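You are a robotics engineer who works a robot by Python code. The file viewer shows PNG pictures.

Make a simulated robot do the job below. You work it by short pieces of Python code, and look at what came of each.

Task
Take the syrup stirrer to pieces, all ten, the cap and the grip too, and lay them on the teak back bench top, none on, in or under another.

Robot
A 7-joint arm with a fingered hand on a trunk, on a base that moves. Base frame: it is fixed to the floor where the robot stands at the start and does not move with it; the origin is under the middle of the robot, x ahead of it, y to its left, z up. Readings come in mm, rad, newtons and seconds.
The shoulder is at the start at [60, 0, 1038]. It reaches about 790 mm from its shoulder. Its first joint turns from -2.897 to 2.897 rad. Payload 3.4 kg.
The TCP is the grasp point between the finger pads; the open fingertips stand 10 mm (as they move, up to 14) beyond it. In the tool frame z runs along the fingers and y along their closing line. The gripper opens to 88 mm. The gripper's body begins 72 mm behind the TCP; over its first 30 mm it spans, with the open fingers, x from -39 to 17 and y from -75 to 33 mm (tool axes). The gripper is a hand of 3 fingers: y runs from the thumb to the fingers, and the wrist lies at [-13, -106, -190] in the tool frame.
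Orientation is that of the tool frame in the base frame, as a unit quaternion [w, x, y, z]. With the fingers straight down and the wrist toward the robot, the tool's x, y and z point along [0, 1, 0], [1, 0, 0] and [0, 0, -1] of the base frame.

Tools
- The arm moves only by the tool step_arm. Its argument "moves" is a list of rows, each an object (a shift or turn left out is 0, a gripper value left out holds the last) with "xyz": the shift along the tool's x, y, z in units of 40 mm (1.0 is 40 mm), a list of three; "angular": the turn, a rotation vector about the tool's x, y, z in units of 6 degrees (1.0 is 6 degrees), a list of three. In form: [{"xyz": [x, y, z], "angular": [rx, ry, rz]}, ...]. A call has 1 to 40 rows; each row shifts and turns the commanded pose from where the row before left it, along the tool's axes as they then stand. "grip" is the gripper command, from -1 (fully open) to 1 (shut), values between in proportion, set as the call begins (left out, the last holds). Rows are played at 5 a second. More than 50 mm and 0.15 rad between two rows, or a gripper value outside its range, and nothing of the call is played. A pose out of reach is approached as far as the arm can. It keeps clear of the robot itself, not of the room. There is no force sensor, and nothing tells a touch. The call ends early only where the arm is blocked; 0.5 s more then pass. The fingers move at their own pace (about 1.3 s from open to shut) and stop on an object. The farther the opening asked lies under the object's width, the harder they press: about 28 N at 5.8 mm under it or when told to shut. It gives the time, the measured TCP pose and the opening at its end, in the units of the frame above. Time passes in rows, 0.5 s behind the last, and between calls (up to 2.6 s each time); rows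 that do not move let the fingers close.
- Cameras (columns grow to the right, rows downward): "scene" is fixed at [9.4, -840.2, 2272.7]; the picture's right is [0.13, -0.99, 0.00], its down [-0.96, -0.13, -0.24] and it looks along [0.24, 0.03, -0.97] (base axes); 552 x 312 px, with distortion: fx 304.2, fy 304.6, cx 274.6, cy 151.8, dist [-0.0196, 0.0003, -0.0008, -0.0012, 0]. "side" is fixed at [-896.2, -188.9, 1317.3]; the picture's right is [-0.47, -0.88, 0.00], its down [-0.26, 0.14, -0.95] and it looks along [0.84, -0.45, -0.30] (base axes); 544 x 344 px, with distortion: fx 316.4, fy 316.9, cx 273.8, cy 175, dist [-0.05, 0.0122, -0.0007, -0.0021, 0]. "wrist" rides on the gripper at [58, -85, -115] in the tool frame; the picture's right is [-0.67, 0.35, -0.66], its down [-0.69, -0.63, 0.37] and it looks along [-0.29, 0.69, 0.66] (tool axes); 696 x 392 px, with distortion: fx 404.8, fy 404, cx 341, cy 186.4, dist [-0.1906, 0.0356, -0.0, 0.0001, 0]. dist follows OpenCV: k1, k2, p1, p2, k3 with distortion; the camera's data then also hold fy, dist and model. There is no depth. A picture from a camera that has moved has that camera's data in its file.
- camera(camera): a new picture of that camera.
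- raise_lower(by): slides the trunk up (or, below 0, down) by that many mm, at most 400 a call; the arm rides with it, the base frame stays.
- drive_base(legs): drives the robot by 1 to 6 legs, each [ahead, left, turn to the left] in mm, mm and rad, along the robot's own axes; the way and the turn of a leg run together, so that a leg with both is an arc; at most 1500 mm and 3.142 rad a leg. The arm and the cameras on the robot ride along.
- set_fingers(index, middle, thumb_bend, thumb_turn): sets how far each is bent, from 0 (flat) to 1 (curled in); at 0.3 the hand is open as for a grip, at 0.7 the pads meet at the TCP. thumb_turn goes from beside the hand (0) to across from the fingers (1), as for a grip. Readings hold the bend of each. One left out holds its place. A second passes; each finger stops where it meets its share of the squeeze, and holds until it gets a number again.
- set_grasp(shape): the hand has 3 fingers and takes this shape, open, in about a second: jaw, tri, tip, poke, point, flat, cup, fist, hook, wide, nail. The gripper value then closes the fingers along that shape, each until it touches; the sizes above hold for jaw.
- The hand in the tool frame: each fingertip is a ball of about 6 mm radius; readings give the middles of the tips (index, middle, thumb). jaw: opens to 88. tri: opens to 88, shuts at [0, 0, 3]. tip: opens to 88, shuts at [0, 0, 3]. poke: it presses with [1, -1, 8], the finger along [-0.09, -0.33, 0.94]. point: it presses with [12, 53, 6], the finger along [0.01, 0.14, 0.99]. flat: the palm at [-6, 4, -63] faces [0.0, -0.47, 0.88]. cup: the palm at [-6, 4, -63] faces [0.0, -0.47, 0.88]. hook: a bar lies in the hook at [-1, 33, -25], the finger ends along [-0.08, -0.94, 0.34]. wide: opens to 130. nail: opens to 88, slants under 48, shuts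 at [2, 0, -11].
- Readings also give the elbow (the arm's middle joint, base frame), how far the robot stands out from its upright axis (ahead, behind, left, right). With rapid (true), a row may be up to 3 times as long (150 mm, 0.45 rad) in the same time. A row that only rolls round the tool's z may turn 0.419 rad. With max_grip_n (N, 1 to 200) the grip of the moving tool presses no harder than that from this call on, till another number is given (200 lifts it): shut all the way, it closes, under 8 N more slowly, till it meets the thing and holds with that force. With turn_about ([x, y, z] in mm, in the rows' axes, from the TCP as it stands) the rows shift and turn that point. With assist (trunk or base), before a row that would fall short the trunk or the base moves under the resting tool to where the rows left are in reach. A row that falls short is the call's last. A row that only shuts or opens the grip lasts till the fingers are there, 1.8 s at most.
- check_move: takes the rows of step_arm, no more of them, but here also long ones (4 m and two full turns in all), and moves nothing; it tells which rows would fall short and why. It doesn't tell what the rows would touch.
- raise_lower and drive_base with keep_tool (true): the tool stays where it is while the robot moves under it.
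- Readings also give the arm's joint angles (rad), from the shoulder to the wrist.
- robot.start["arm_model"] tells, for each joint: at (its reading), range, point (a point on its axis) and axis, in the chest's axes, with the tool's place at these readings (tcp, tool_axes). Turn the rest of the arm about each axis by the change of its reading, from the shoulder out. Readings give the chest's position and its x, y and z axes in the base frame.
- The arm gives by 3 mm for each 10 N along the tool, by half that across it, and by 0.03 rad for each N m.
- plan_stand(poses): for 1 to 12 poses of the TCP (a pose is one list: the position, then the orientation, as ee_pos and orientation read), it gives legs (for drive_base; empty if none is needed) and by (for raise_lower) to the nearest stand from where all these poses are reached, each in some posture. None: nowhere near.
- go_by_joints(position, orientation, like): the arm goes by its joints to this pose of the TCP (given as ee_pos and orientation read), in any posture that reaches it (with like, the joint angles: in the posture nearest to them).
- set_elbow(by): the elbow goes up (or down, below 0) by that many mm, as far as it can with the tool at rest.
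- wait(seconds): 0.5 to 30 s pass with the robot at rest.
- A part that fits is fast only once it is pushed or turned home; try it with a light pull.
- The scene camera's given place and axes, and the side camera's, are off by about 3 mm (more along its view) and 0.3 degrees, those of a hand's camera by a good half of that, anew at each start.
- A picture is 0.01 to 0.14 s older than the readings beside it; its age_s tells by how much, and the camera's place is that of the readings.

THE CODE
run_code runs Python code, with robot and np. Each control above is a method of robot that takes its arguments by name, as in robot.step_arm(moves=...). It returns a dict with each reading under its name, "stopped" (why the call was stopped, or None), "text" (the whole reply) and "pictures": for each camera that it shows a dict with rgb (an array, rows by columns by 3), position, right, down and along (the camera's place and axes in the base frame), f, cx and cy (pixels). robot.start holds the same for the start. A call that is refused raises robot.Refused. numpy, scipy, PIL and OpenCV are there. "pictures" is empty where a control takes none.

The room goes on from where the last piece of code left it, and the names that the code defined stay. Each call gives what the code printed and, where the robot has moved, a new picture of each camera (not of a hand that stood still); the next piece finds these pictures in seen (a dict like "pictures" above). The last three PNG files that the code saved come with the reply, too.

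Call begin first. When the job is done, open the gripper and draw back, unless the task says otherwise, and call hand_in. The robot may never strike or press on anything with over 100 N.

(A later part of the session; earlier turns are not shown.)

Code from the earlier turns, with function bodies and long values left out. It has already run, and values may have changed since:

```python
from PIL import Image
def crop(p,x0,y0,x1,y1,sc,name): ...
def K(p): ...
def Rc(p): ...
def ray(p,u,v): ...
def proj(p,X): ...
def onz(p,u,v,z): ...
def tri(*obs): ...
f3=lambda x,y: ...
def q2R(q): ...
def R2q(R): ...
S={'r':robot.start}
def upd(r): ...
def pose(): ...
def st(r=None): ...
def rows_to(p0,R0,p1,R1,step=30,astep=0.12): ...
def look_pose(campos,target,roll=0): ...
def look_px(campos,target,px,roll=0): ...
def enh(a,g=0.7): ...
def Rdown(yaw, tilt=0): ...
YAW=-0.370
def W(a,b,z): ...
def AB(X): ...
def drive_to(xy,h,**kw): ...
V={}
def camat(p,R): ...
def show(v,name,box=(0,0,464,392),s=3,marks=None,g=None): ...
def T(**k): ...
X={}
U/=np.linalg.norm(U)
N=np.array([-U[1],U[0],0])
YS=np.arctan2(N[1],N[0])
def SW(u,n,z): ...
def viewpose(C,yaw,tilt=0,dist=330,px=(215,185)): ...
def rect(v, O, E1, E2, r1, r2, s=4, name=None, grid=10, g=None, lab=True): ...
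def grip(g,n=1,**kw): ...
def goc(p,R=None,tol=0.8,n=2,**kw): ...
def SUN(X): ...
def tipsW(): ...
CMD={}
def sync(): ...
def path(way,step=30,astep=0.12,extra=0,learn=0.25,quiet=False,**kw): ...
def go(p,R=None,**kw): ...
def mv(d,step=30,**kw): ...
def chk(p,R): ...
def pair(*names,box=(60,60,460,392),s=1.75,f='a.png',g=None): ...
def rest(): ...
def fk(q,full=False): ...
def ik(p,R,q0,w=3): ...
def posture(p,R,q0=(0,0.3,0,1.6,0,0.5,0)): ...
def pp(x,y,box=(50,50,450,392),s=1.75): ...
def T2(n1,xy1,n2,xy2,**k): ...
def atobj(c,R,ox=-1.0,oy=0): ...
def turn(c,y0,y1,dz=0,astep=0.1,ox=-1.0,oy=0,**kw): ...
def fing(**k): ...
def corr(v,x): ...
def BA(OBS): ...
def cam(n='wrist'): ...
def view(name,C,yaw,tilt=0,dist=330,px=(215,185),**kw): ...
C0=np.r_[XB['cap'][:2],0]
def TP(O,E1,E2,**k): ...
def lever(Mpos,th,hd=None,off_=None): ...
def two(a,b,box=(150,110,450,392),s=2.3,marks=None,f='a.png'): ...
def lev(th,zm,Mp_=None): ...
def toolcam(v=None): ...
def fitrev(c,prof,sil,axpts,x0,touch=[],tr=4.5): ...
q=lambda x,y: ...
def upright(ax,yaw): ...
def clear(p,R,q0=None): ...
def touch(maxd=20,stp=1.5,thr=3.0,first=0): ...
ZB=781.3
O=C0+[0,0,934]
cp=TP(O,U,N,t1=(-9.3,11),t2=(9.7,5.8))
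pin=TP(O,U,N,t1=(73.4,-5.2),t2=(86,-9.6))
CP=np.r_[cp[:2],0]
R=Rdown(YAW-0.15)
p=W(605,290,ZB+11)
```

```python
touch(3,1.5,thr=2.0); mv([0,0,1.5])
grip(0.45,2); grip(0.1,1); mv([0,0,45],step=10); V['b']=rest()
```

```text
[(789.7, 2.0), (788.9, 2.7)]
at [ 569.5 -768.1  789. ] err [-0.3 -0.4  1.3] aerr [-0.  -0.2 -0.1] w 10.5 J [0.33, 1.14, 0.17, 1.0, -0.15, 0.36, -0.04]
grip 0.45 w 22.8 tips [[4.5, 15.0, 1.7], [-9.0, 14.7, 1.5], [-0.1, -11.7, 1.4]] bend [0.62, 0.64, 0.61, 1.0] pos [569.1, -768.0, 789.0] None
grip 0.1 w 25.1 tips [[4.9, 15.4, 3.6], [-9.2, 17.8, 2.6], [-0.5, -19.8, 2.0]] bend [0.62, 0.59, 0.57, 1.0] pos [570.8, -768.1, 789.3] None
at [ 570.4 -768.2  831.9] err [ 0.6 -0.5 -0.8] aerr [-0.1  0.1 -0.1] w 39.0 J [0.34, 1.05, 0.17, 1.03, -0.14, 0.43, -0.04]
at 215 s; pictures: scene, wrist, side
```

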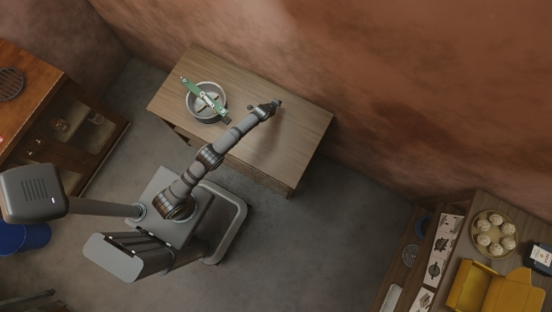

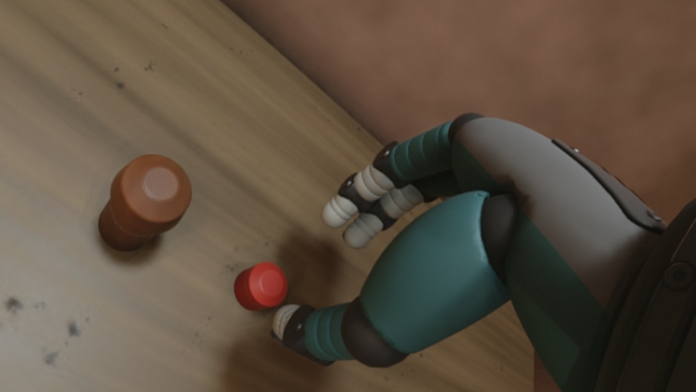

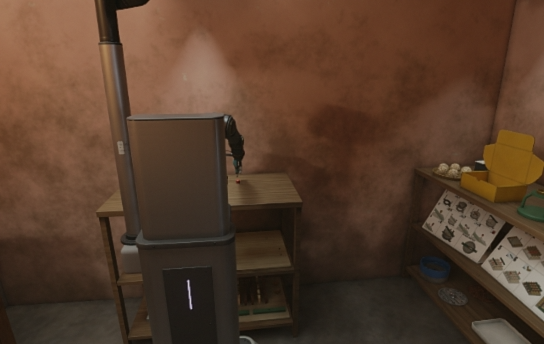

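```python
path([(W(605,250,960),None),(W(450,160,1020),Rdown(YS))],step=25)
view('t1',SW(25,-5,935),YS+0.7,-0.1,200,(220,210)); view('t2',SW(25,-5,935),YS-0.6,-0.1,200,(220,210))
Image.fromarray(np.hstack([rect(V[n],C0+[0,0,941],U,N,(-40,100),(-50,40),5) for n in('t1','t2')])).save('a.png')
```

```text
at [ 504.6 -576.9 1019.6] err [ 0.2 -0.5 -0.4] aerr [-0.3 -0.2  0. ] w 39.0 J [0.02, 0.19, 0.11, 1.74, -0.32, 0.6, 0.47]
at [ 535.1 -488.1  990. ] err [-1.1 -0.6 -0.2] aerr [-0.2  0.   0.2] w 39.0 J [0.23, 0.38, 0.47, 1.59, 0.02, 0.69, -0.37]
at [ 508.7 -451.   989.5] err [ 0.4  0.4 -0.7] aerr [ 0.2 -0.1  0.2] w 39.0 J [-0.42, 0.35, 0.05, 1.59, -0.61, 1.09, 1.51]
at 224 s; pictures: scene, wrist, side, a.png
```

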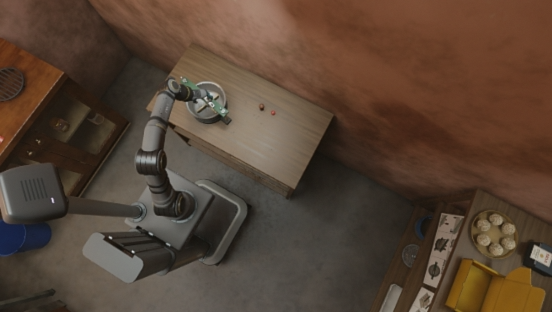

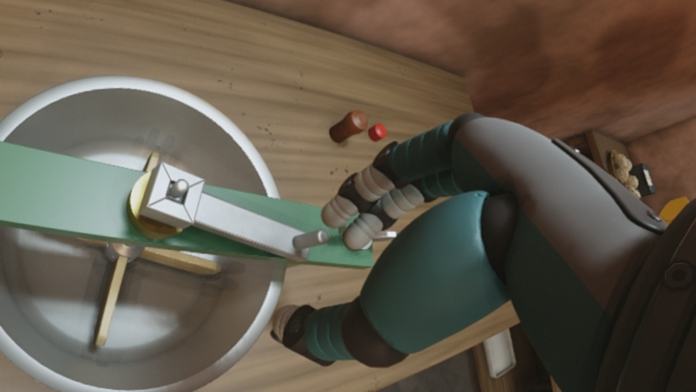

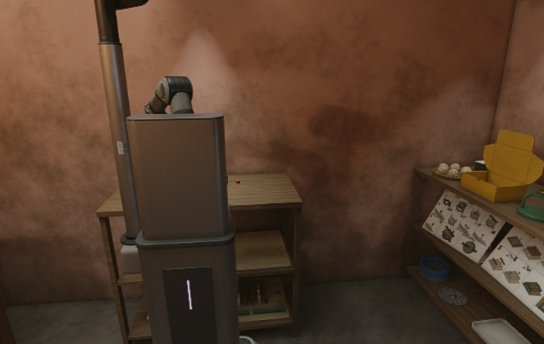

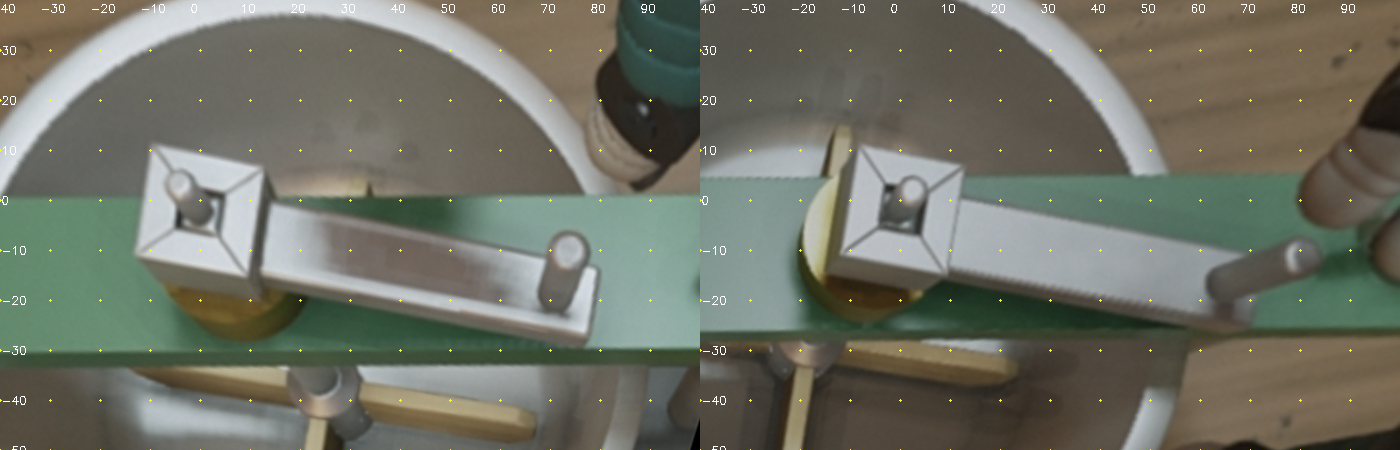

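```python
HB=SW(0.6,-1.8,0); R=Rdown(YS-0.175); grip(-0.05)
go(atobj(HB+[0,0,985],R,-1.5),R); go(atobj(HB+[0,0,937],R,-1.5),R,step=8)
grip(1,3,max_grip_n=15); V['a']=rest()
mv([0,0,7],step=2); V['b']=rest(); print(S['r']['fingertips']); two('a','b',box=(120,130,440,392),s=2.2)
```

```text
grip -0.05 w 44.9 tips [[5.0, 29.0, 2.8], [-8.2, 28.3, 3.2], [0.0, -29.2, 2.0]] bend [0.49, 0.49, 0.51, 1.0] pos [508.7, -451.0, 989.5] None
at [ 562.3 -431.2  985.7] err [-0.3 -0.2  0.7] aerr [ 0.  -0.1  0.1] w 44.8 J [-0.41, 0.42, 0.1, 1.54, -0.7, 0.85, 1.23]
at [ 561.4 -429.8  935.8] err [-1.2  1.2 -1.2] aerr [ 0.  -0.1 -0. ] w 44.8 J [-0.44, 0.48, 0.06, 1.61, -0.77, 0.74, 1.35]
grip 1 w 17.8 tips [[4.2, 13.8, 3.4], [-9.6, 14.3, 3.0], [-0.3, -14.5, 1.5]] bend [0.63, 0.63, 0.61, 1.0] pos [563.7, -431.5, 936.3] None
at [ 562.7 -431.   943.3] err [ 0.4 -0.3 -0.4] aerr [ 0.1 -0.  -0. ] w 17.6 J [-0.44, 0.48, 0.06, 1.6, -0.76, 0.75, 1.33]
[[4.2, 13.8, 3.4], [-9.6, 14.3, 3.0], [-0.3, -14.5, 1.5]]
at 232 s; pictures: scene, wrist, side, a.png
```

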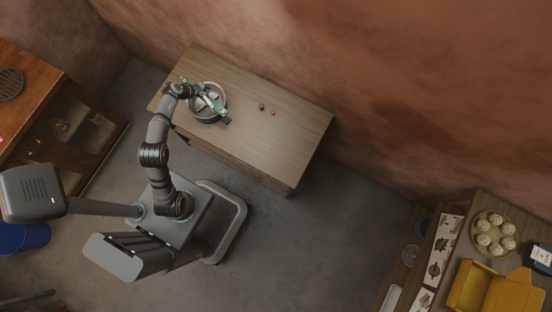

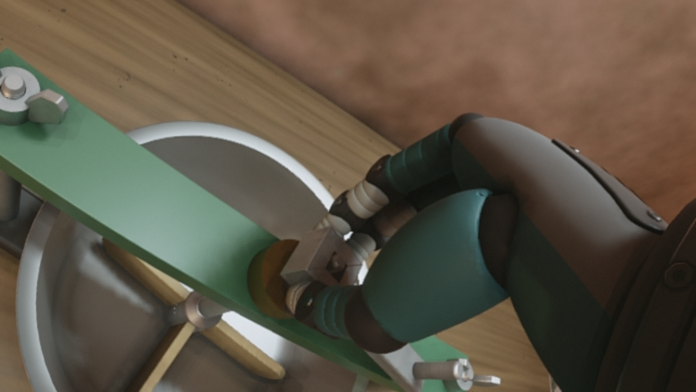

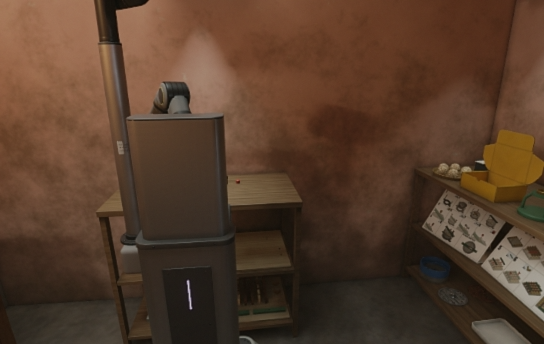

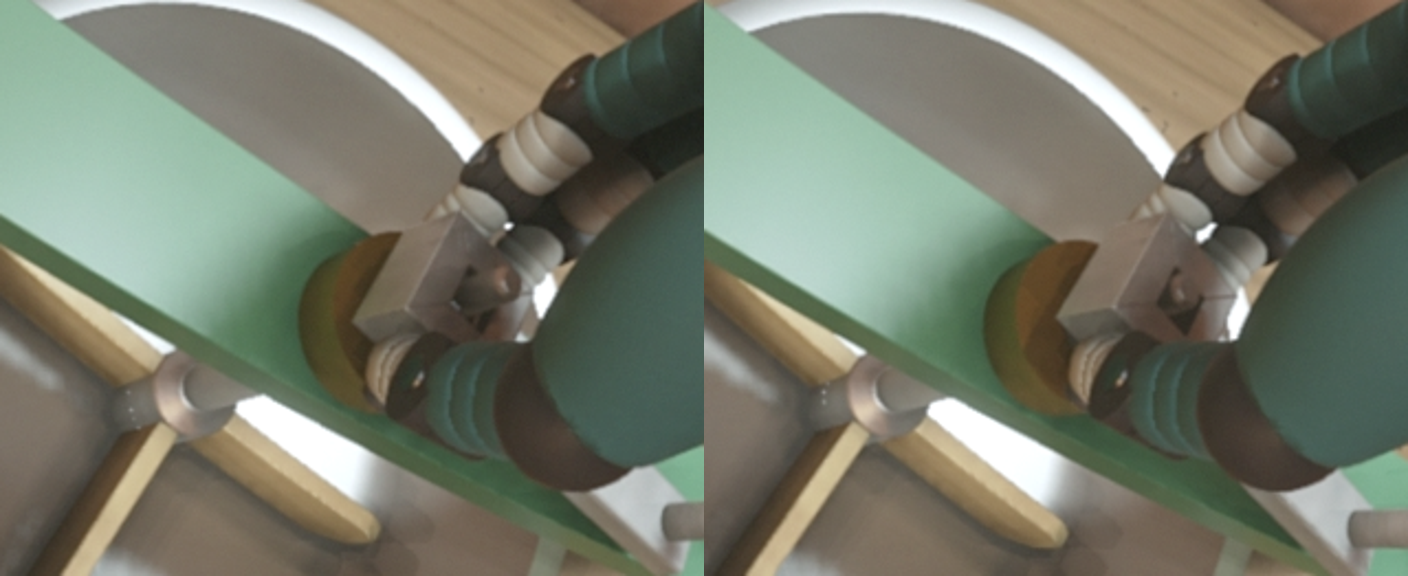

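```python
mv([0,0,22],step=3); V['a']=rest(); mv([0,0,45],step=10)
R=Rdown(YAW-0.15); p=W(670,285,ZB+10.5); clear(p,R); clear(p+[0,0,60],R)
path([(W(450,180,1010),R),(W(660,240,930),R),(p+[0,0,50],R)],step=22); V['b']=rest(); print(S['r']['fingertips']); two('a','b',box=(120,130,520,392),s=1.7)
```

```text
at [ 563.8 -430.6  964. ] err [ 1.5  0.1 -1.7] aerr [ 0.1 -0.  -0. ] w 17.1 J [-0.42, 0.45, 0.08, 1.57, -0.73, 0.8, 1.28]
at [ 562.5 -430.7 1010.9] err [0.2 0.  0.2] aerr [ 0.2 -0.1 -0. ] w 17.8 J [-0.4, 0.4, 0.1, 1.49, -0.66, 0.9, 1.18]
cam [599.9 209.6 906.8] joints [[602.0, -108.0, 1088.0], [636.0, -10.0, 1072.0], [666.0, 178.0, 982.0], [673.0, 220.0, 926.0]] e 0.3
cam [599.9 209.6 966.8] joints [[598.0, -116.0, 1121.0], [632.0, -17.0, 1115.0], [666.0, 178.0, 1042.0], [673.0, 220.0, 986.0]] e 0.2
at [ 542.  -826.6  840.3] err [ 0.6  0.1 -1.5] aerr [ 0.2 -0.  -0. ] w 16.6 J [0.47, 1.12, 0.22, 0.87, -0.06, 0.53, -0.24]
[[4.6, 13.0, 3.0], [-8.9, 14.3, 3.6], [0.0, -16.3, 1.7]]
at 243 s; pictures: scene, wrist, side, a.png
```

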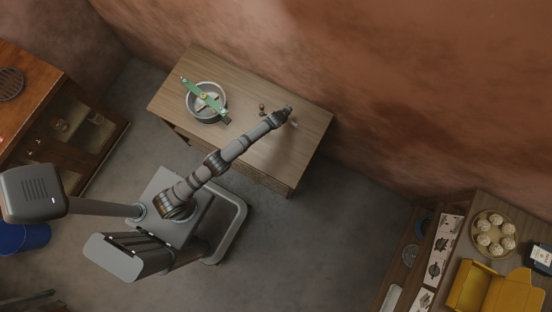

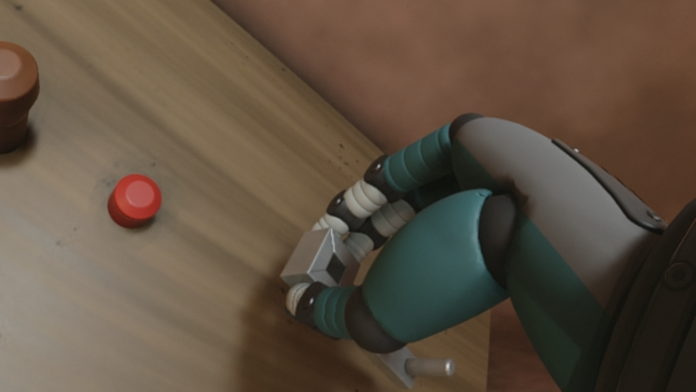

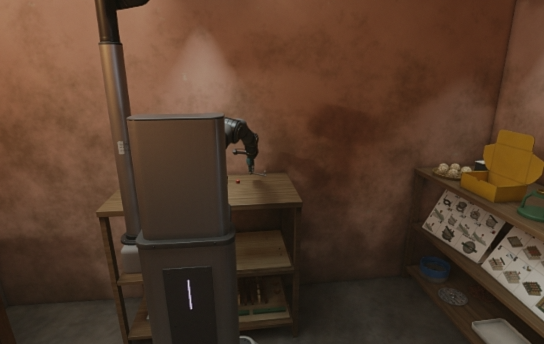

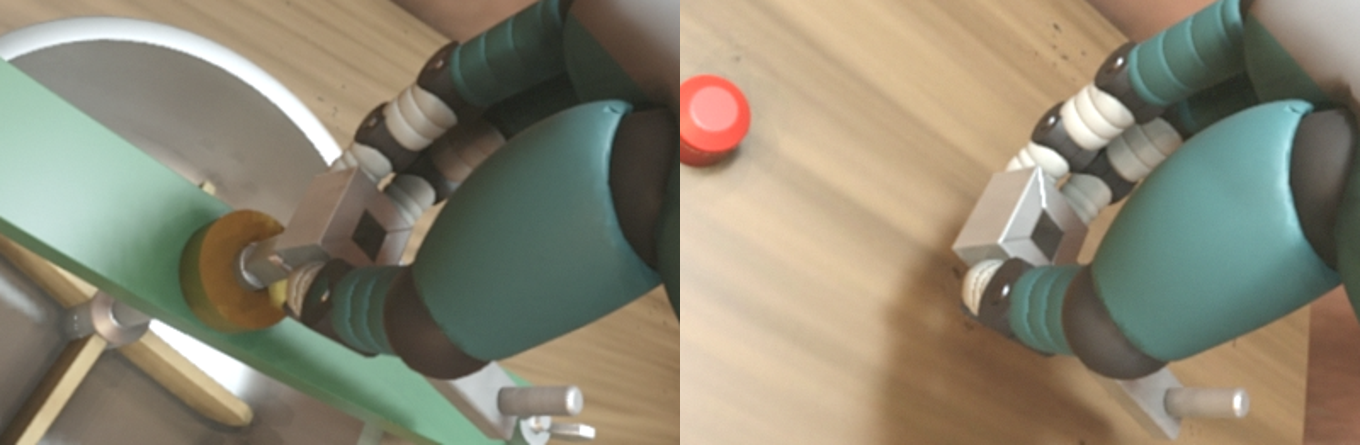

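```python
go(p+[0,0,10],R,step=10); go(p+[0,0,2],R,step=3); V['a']=rest(); touch(4.6,1.5,thr=2.5); print(tipsW())
mv([0,0,1]); grip(0.3,2); grip(0,1); mv([0,0,45],step=10); V['b']=rest(); two('a','b',box=(120,130,520,392),s=1.7)
```

```text
at [ 541.1 -827.   801. ] err [-0.3 -0.3 -0.8] aerr [ 0.1 -0.1 -0. ] w 15.8 J [0.46, 1.2, 0.22, 0.86, -0.06, 0.47, -0.26]
at [ 540.8 -825.7  794.1] err [-0.6  1.   0.3] aerr [ 0.1 -0.1 -0. ] w 15.8 J [0.46, 1.21, 0.22, 0.86, -0.06, 0.45, -0.26]
[(792.8, 0.4), (791.0, 0.1), (790.0, 0.6)]
[[ 555.5 -828.9  787. ]
 [ 549.5 -841.8  786.6]
 [ 527.8 -818.2  788.3]]
at [ 540.3 -826.6  791.8] err [-1.  -0.1  1.4] aerr [ 0.  -0.1 -0.2] w 15.9 J [0.46, 1.22, 0.22, 0.86, -0.06, 0.45, -0.26]
grip 0.3 w 27.6 tips [[4.9, 18.8, 2.8], [-9.5, 19.0, 1.7], [1.4, -13.0, 0.9]] bend [0.59, 0.59, 0.6, 1.0] pos [540.7, -826.3, 789.3] None
grip 0 w 35.0 tips [[6.1, 23.5, 2.6], [-9.7, 23.3, 2.9], [0.5, -17.5, 1.2]] bend [0.55, 0.54, 0.58, 1.0] pos [540.7, -826.3, 789.6] None
at [ 540.5 -827.9  834.7] err [-0.8 -1.4 -0.7] aerr [ 0.1 -0.2 -0.2] w 43.9 J [0.47, 1.12, 0.22, 0.88, -0.05, 0.52, -0.25]
at 253 s; pictures: scene, wrist, side, a.png
```

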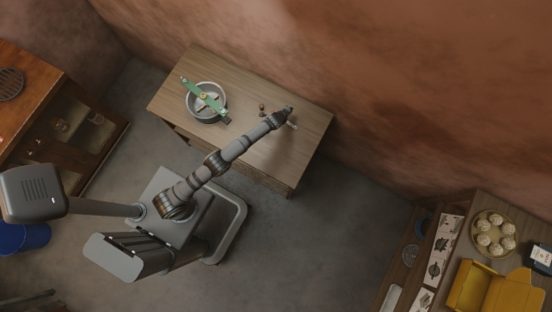

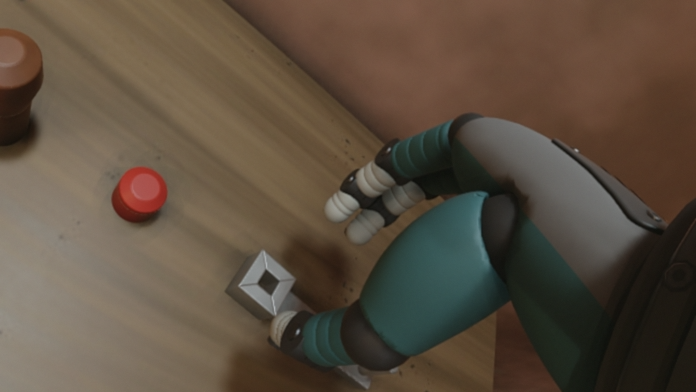

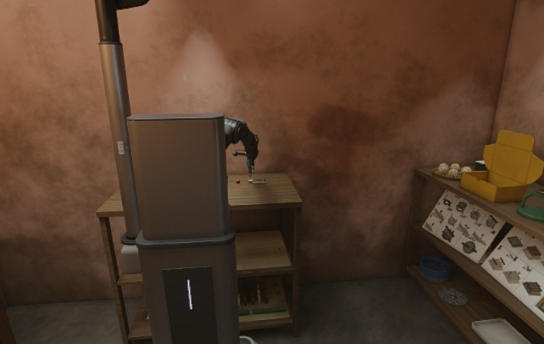

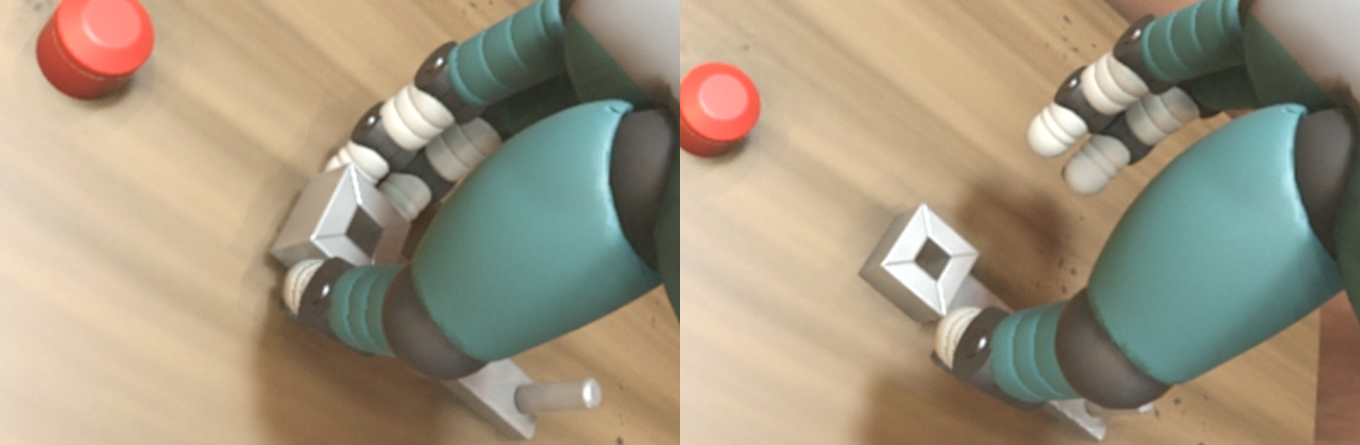

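```python
path([(W(650,240,960),None),(W(450,160,1020),Rdown(YS))],step=25)
view('t1',SW(10,0,920),YS+0.7,-0.1,200,(220,210)); view('t2',SW(10,0,920),YS-0.6,-0.1,200,(220,210))
Image.fromarray(np.hstack([rect(V[n],C0+[0,0,921],U,N,(-50,50),(-40,40),6) for n in('t1','t2')])).save('a.png')
```

```text
at [ 505.4 -576.2 1018.2] err [ 1.   0.2 -1.8] aerr [-0.1 -0.1 -0.1] w 43.9 J [0.06, 0.2, 0.16, 1.74, -0.34, 0.6, 0.49]
at [ 547.8 -476.4  976.3] err [-0.6  1.   1.1] aerr [ 0.  -0.1  0.1] w 43.9 J [0.19, 0.44, 0.46, 1.57, -0.03, 0.65, -0.31]
at [ 520.5 -440.9  976.5] err [0.  0.5 1.3] aerr [0.1 0.1 0.1] w 43.9 J [-0.52, 0.42, -0.04, 1.54, -0.57, 1.08, 1.52]
at 262 s; pictures: scene, wrist, side, a.png
```

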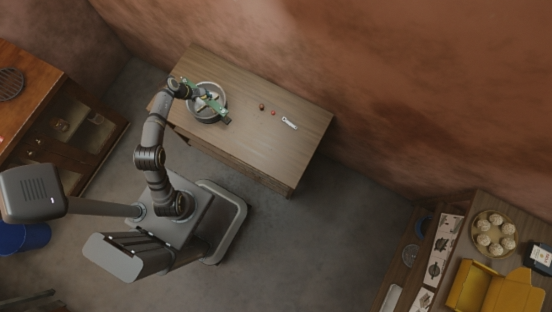

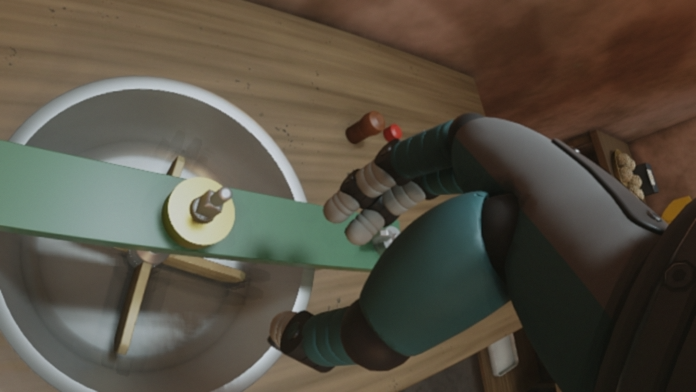

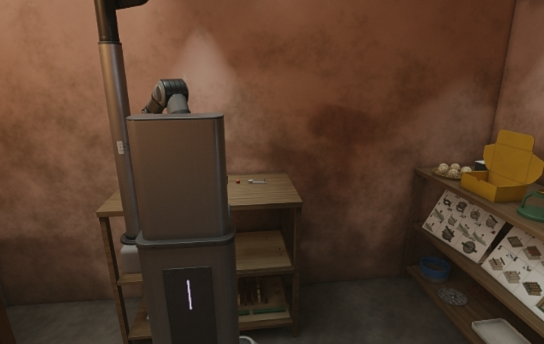

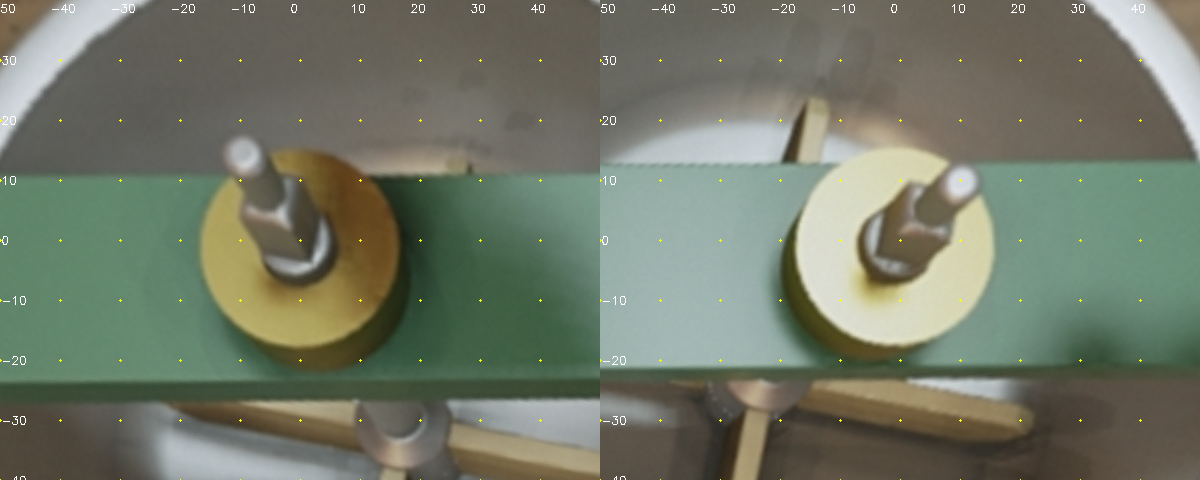

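```python
BU=SW(-0.4,-1,0); R=Rdown(YS); grip(-0.3)
go(atobj(BU+[0,0,985],R),R); go(atobj(BU+[0,0,920.5],R),R,step=8)
grip(1,3,max_grip_n=18); V['a']=rest()
mv([0,0,6],step=1.5); V['b']=rest(); print(S['r']['fingertips']); two('a','b',box=(120,130,440,392),s=2.2)
```

```text
grip -0.3 w 55.3 tips [[5.0, 34.9, 3.0], [-8.5, 34.9, 2.6], [-0.1, -34.3, 2.1]] bend [0.44, 0.44, 0.46, 0.99] pos [520.8, -441.0, 976.2] None
at [ 563.4 -431.1  984.6] err [ 0.  -0.2 -0.4] aerr [-0.2  0.  -0.2] w 55.4 J [-0.41, 0.39, 0.05, 1.59, -0.61, 0.71, 1.01]
at [ 562.6 -431.1  920.2] err [-0.8 -0.2 -0.3] aerr [-0.1 -0.1 -0.2] w 55.4 J [-0.42, 0.48, 0.04, 1.68, -0.76, 0.57, 1.2]
grip 1 w 24.7 tips [[5.0, 17.5, 2.3], [-9.4, 18.6, 3.3], [-1.1, -20.4, 2.0]] bend [0.59, 0.58, 0.6, 1.0] pos [562.7, -431.0, 921.1] None
at [ 563.5 -430.9  924.9] err [ 0.3  0.  -1.5] aerr [-0.   0.1 -0.3] w 22.2 J [-0.42, 0.47, 0.04, 1.67, -0.74, 0.58, 1.18]
[[4.0, 17.3, 4.6], [-9.3, 17.7, 2.9], [1.6, -20.0, 2.5]]
at 271 s; pictures: scene, wrist, side, a.png
```

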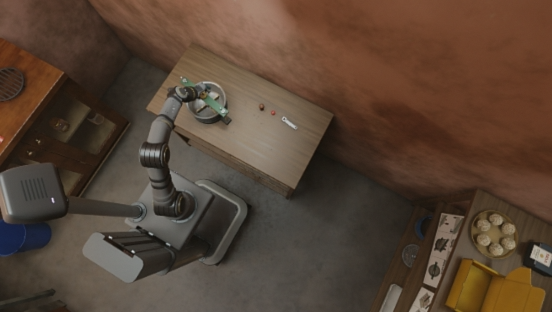

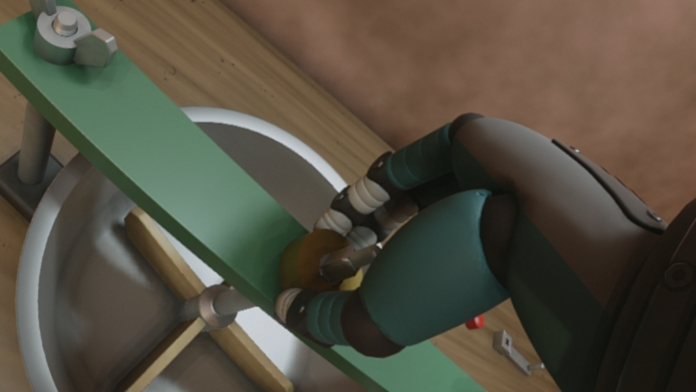

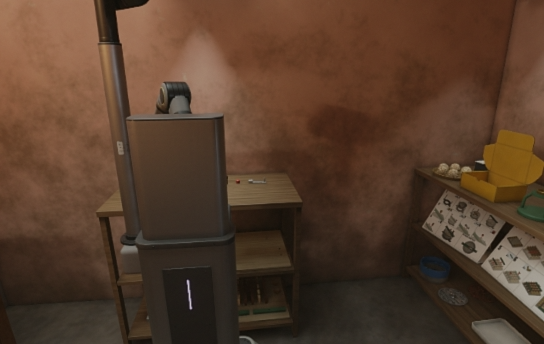

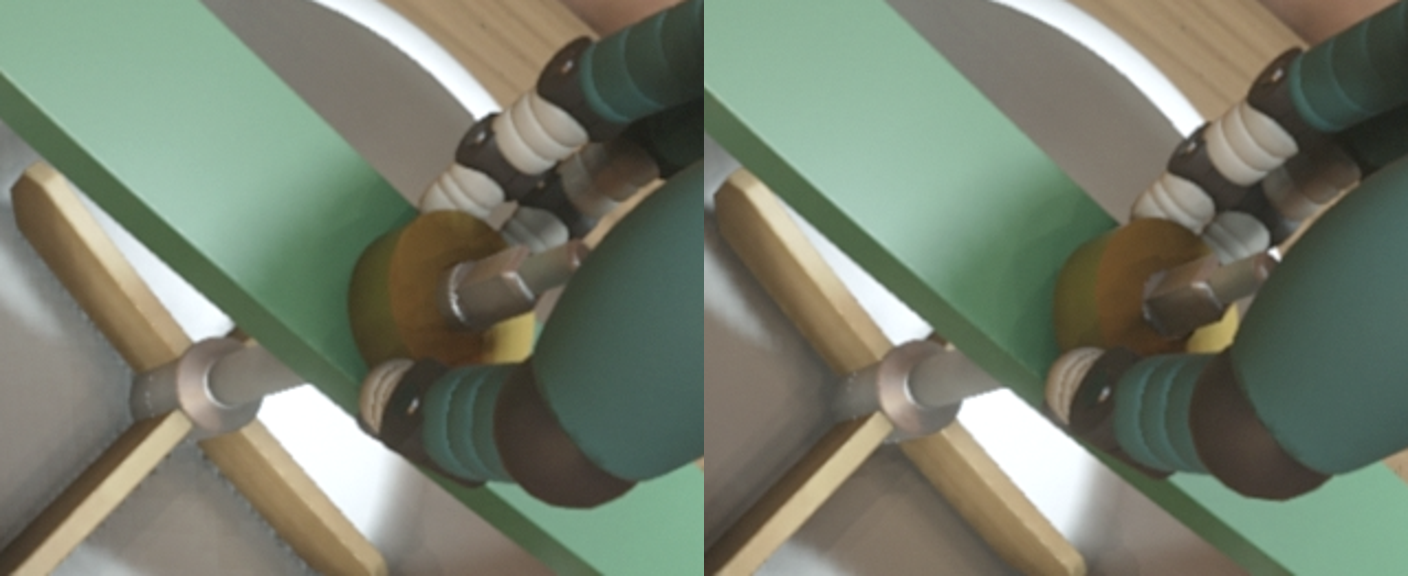

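```python
mv([0,0,12],step=2); V['a']=rest(); print(S['r']['fingertips'])
two('b','a',box=(120,130,440,392),s=2.2)
```

```text
at [ 562.6 -431.5  937.6] err [-0.6 -0.6 -0.8] aerr [-0.   0.1 -0.3] w 23.5 J [-0.4, 0.45, 0.05, 1.66, -0.72, 0.61, 1.15]
[[3.7, 16.7, 2.5], [-8.9, 17.2, 2.9], [1.0, -20.1, 3.0]]
at 273 s; pictures: scene, wrist, side, a.png
```

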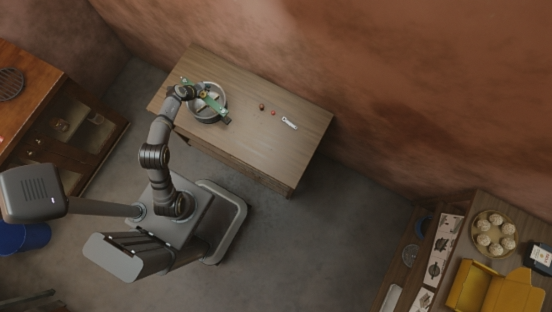

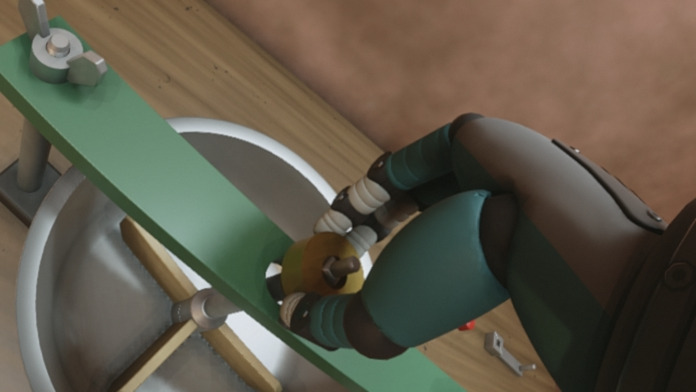

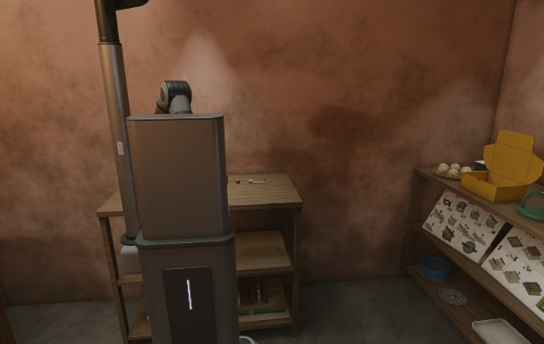

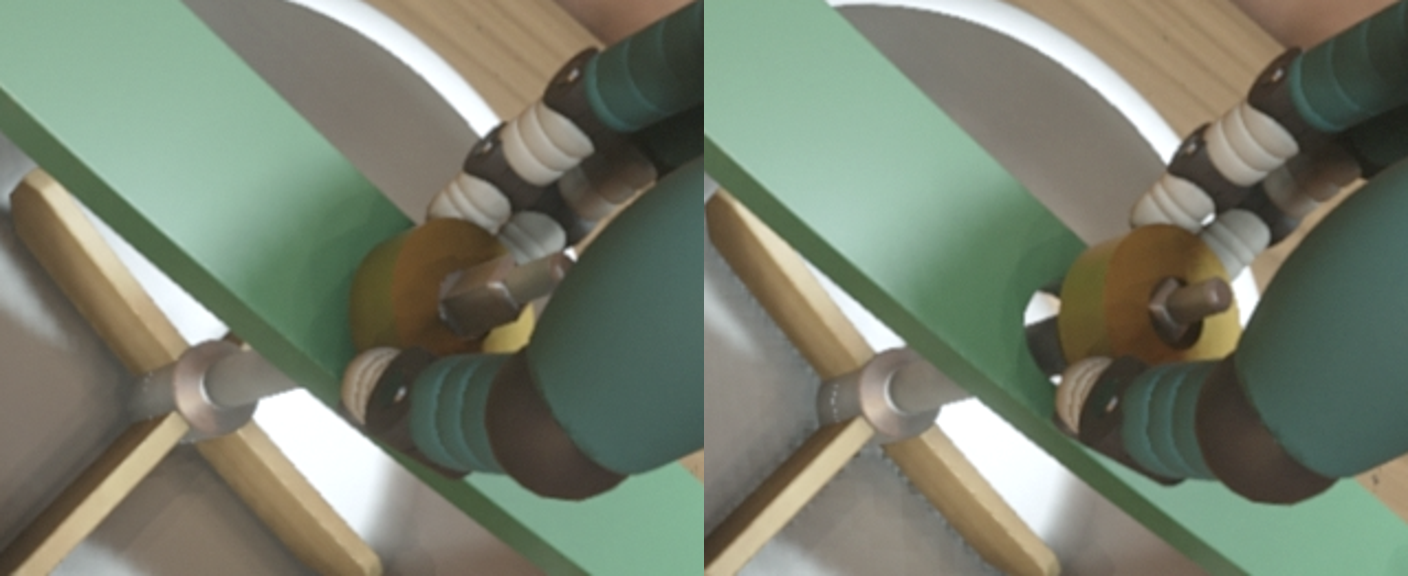

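```python
mv([0,0,20],step=3); mv([0,0,40],step=10); V['a']=rest()
R=Rdown(YAW+0.2); p=W(472,305,ZB+21); clear(p,R); clear(p+[0,0,130],R)
path([(W(450,240,1000),R),(p+[0,0,120],R)],step=22); go(p+[0,0,12],R,step=15); V['b']=rest(); print(S['r']['fingertips']); two('a','b',box=(120,130,520,392),s=1.7)
```

```text
at [ 564.6 -431.4  959. ] err [ 1.4 -0.5  0.6] aerr [-0.   0.1 -0.3] w 22.3 J [-0.39, 0.42, 0.08, 1.63, -0.68, 0.66, 1.09]
at [ 563.6 -430.9  999.3] err [0.4 0.  0.9] aerr [-0.   0.1 -0.3] w 22.3 J [-0.36, 0.37, 0.1, 1.57, -0.61, 0.76, 1.0]
cam [432.  210.2 917.3] joints [[537.0, -86.0, 1106.0], [538.0, 17.0, 1087.0], [505.0, 203.0, 992.0], [497.0, 245.0, 936.0]] e 0.2
cam [ 432.   210.2 1047.3] joints [[526.0, -106.0, 1161.0], [529.0, -1.0, 1169.0], [505.0, 203.0, 1122.0], [497.0, 245.0, 1066.0]] e 0.2
at [ 633.4 -649.3  923.2] err [1.7 0.1 0.9] aerr [0.  0.2 0.2] w 22.3 J [0.23, 0.96, 0.36, 0.92, -0.16, 0.68, -0.23]
at [ 631.6 -649.9  814.4] err [-0.1 -0.5  0.1] aerr [0.  0.2 0.3] w 22.3 J [0.23, 1.13, 0.33, 0.96, -0.17, 0.46, -0.26]
[[3.6, 15.7, 3.7], [-10.5, 17.5, 2.6], [-0.3, -18.9, 1.1]]
at 283 s; pictures: scene, wrist, side, a.png
```

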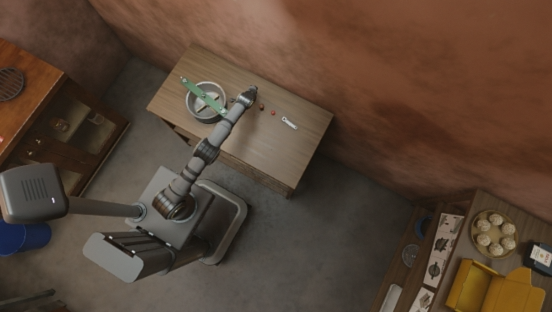

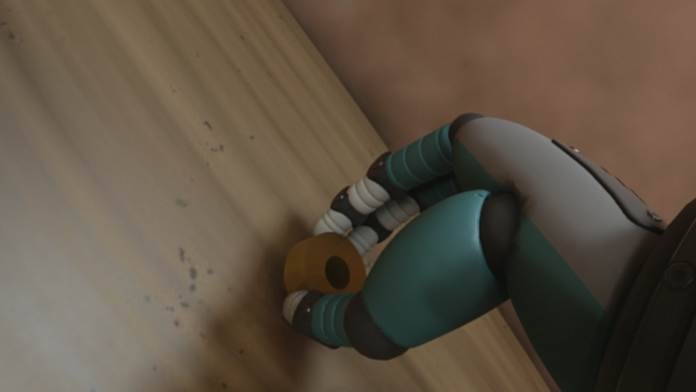

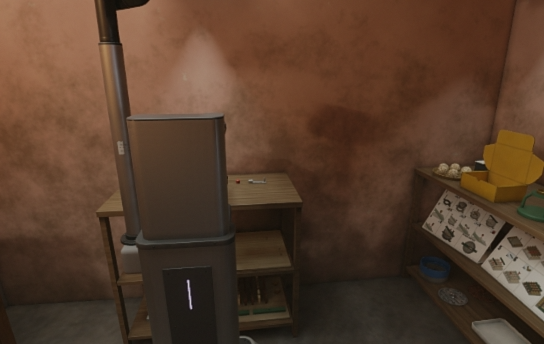

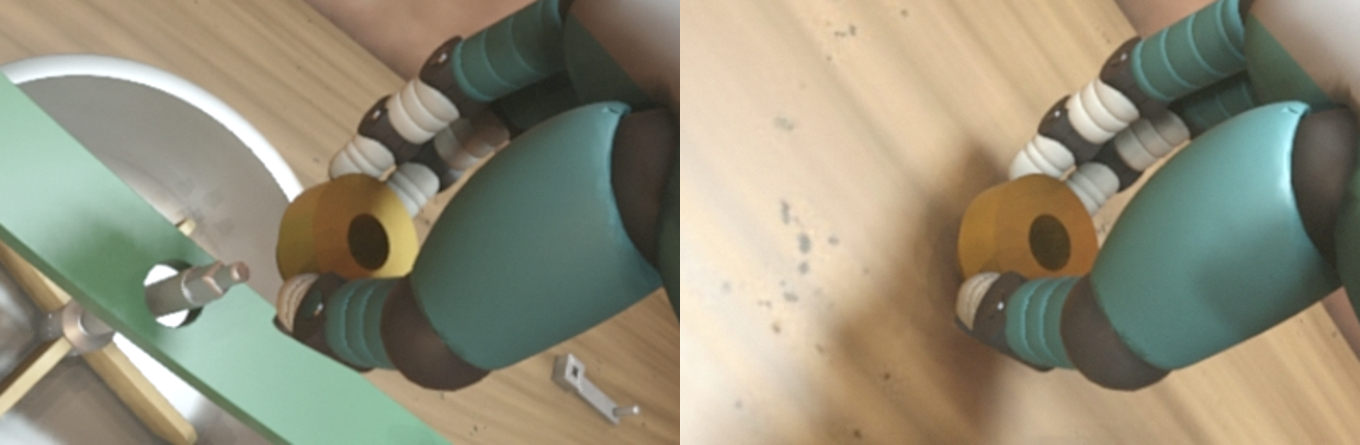

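```python
ok=touch(18,1.5,thr=2.6,first=5); V['a']=rest(); print(ok,tipsW())
if ok:
    mv([0,0,1.5]); grip(0.1,2); grip(-0.2,1); mv([0,0,45],step=10)
V['b']=rest(); two('a','b',box=(120,130,520,392),s=1.7)
```

```text
[(807.8, -0.0), (806.2, -0.1), (805.3, 0.5), (803.4, 0.1), (802.6, 0.8), (801.0, 0.7), (800.6, 1.8), (799.9, 2.6), (799.5, 3.7)]
True [[ 649.2 -645.7  795.4]
 [ 649.2 -662.   795.3]
 [ 614.  -647.2  797.6]]
at [ 632.9 -649.9  799.7] err [ 1.2 -0.4  2.4] aerr [-0.1  0.   0.1] w 21.8 J [0.22, 1.16, 0.33, 0.96, -0.17, 0.43, -0.26]
grip 0.1 w 40.2 tips [[4.9, 26.2, 2.6], [-10.7, 25.6, 3.3], [0.3, -25.9, 1.8]] bend [0.52, 0.52, 0.51, 1.0] pos [632.7, -649.2, 797.7] None
grip -0.2 w 51.2 tips [[5.2, 31.7, 3.3], [-9.9, 31.6, 2.6], [-0.6, -33.5, 1.8]] bend [0.46, 0.47, 0.48, 1.0] pos [632.7, -649.2, 797.7] None
at [ 631.  -649.2  842.1] err [-0.7  0.3 -0.2] aerr [0.  0.1 0. ] w 51.2 J [0.23, 1.07, 0.34, 0.98, -0.16, 0.5, -0.25]
at 294 s; pictures: scene, wrist, side, a.png
```

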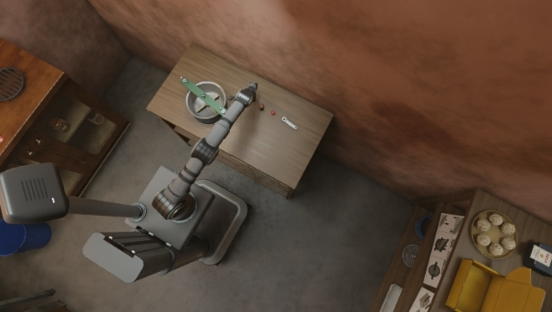

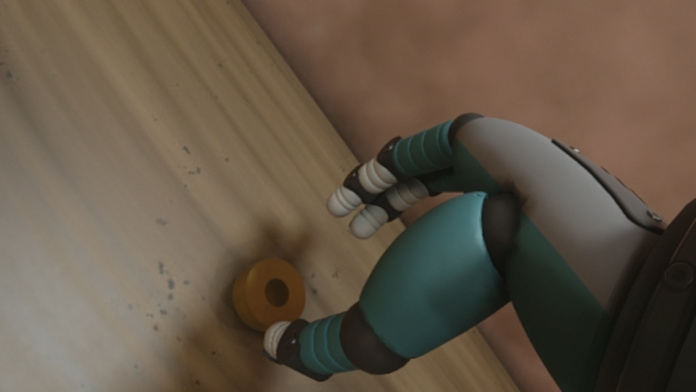

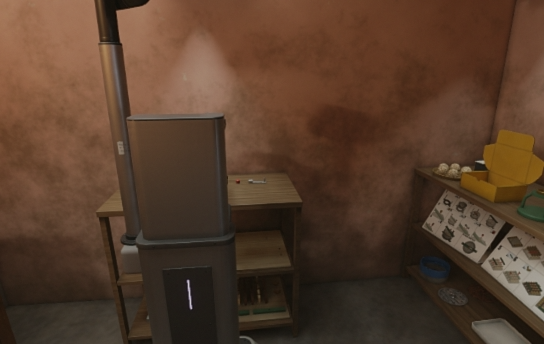

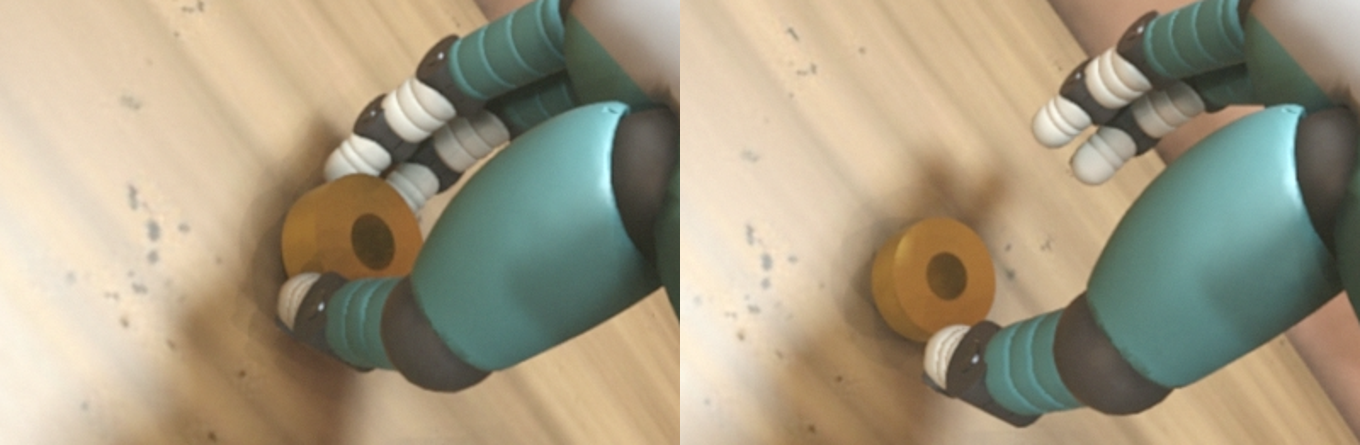

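```python
path([(W(472,290,1000),None),(W(450,120,1010),Rdown(YS))],step=25)
NR=SW(125.5,0,0)
view('t1',NR+[0,0,922],YS+0.7,-0.1,180,(235,225)); view('t2',NR+[0,0,922],YS-0.6,-0.1,180,(235,225))
Image.fromarray(np.hstack([rect(V[n],C0+[0,0,920],U,N,(90,165),(-30,30),8) for n in('t1','t2')])).save('a.png')
```

```text
at [ 466.4 -561.7 1010.1] err [-0.8  0.2  0.1] aerr [-0.2 -0.1 -0.2] w 51.2 J [0.07, 0.05, 0.16, 1.94, -0.34, 0.55, 0.52]
at [ 497.3 -566.3  959.8] err [1.4 1.  1.4] aerr [ 0.1 -0.4  0.1] w 51.2 J [0.41, 0.37, 0.42, 1.7, 0.24, 0.64, -0.73]
at [ 468.9 -545.4  958.2] err [-0.4  0.1 -0.2] aerr [-0.1  0.1  0.1] w 51.2 J [-0.32, 0.26, -0.1, 1.82, -0.59, 0.84, 1.36]
at 303 s; pictures: scene, wrist, side, a.png
```

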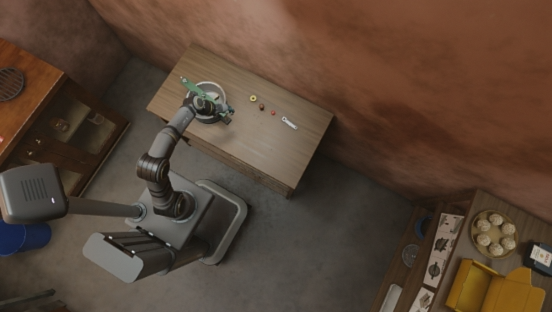

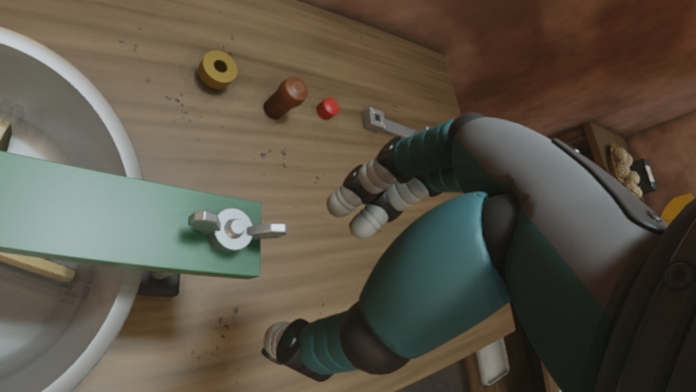

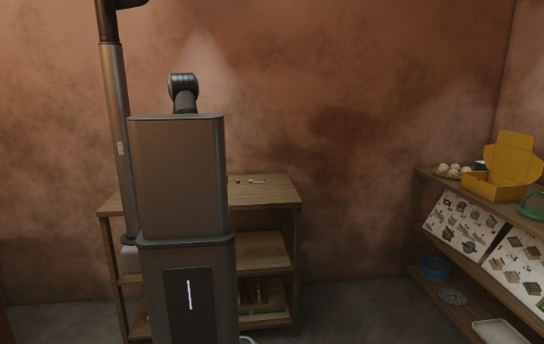

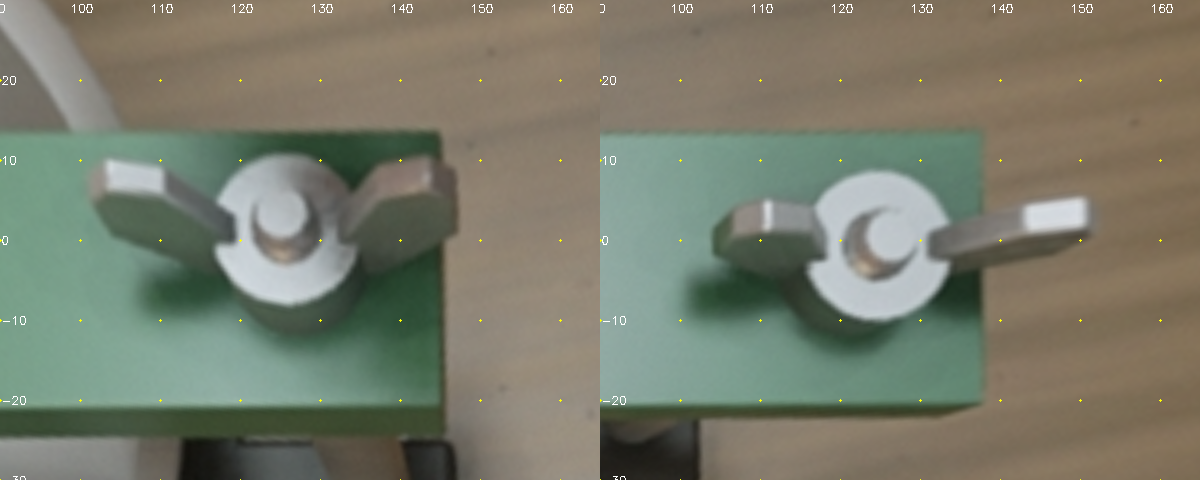

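```python
NR=SW(125.4,0.2,0); R=Rdown(YS); grip(0.1)
go(atobj(NR+[0,0,960],R),R); go(atobj(NR+[0,0,921],R),R,step=6); V['a0']=rest()
grip(1,3,max_grip_n=15); V['a']=rest()
mv([0,0,5],step=1.5); V['b']=rest(); print(S['r']['fingertips'],pose()[0]-CMD['p']); two('a','b',box=(160,150,440,392),s=2.5)
```

```text
grip 0.1 w 39.9 tips [[5.3, 26.4, 3.0], [-9.7, 26.5, 3.2], [-0.4, -25.9, 2.3]] bend [0.52, 0.52, 0.52, 1.0] pos [468.9, -545.4, 958.2] None
at [ 498.4 -539.2  960.5] err [ 0.7 -1.1  0.5] aerr [-0.1 -0.2 -0.2] w 39.9 J [-0.18, 0.21, -0.01, 1.92, -0.51, 0.45, 0.76]
at [ 498.  -537.2  919.5] err [ 0.3  0.9 -1.5] aerr [ 0.1  0.3 -0.1] w 39.9 J [-0.23, 0.29, -0.06, 1.96, -0.6, 0.35, 0.87]
grip 1 w 21.1 tips [[5.1, 15.9, 3.2], [-9.6, 18.1, 4.1], [0.3, -18.4, 3.1]] bend [0.61, 0.58, 0.61, 1.0] pos [498.1, -537.6, 921.3] None
at [ 497.1 -537.1  922.8] err [-0.6  0.8 -2.8] aerr [ 0.2  0.5 -0.2] w 14.5 J [-0.22, 0.28, -0.06, 1.96, -0.59, 0.36, 0.86]
[[4.9, 11.7, 2.0], [-9.4, 11.1, 2.0], [1.8, -10.7, 1.6]] [-0.6  0.8 -2.8]
at 312 s; pictures: scene, wrist, side, a.png
```

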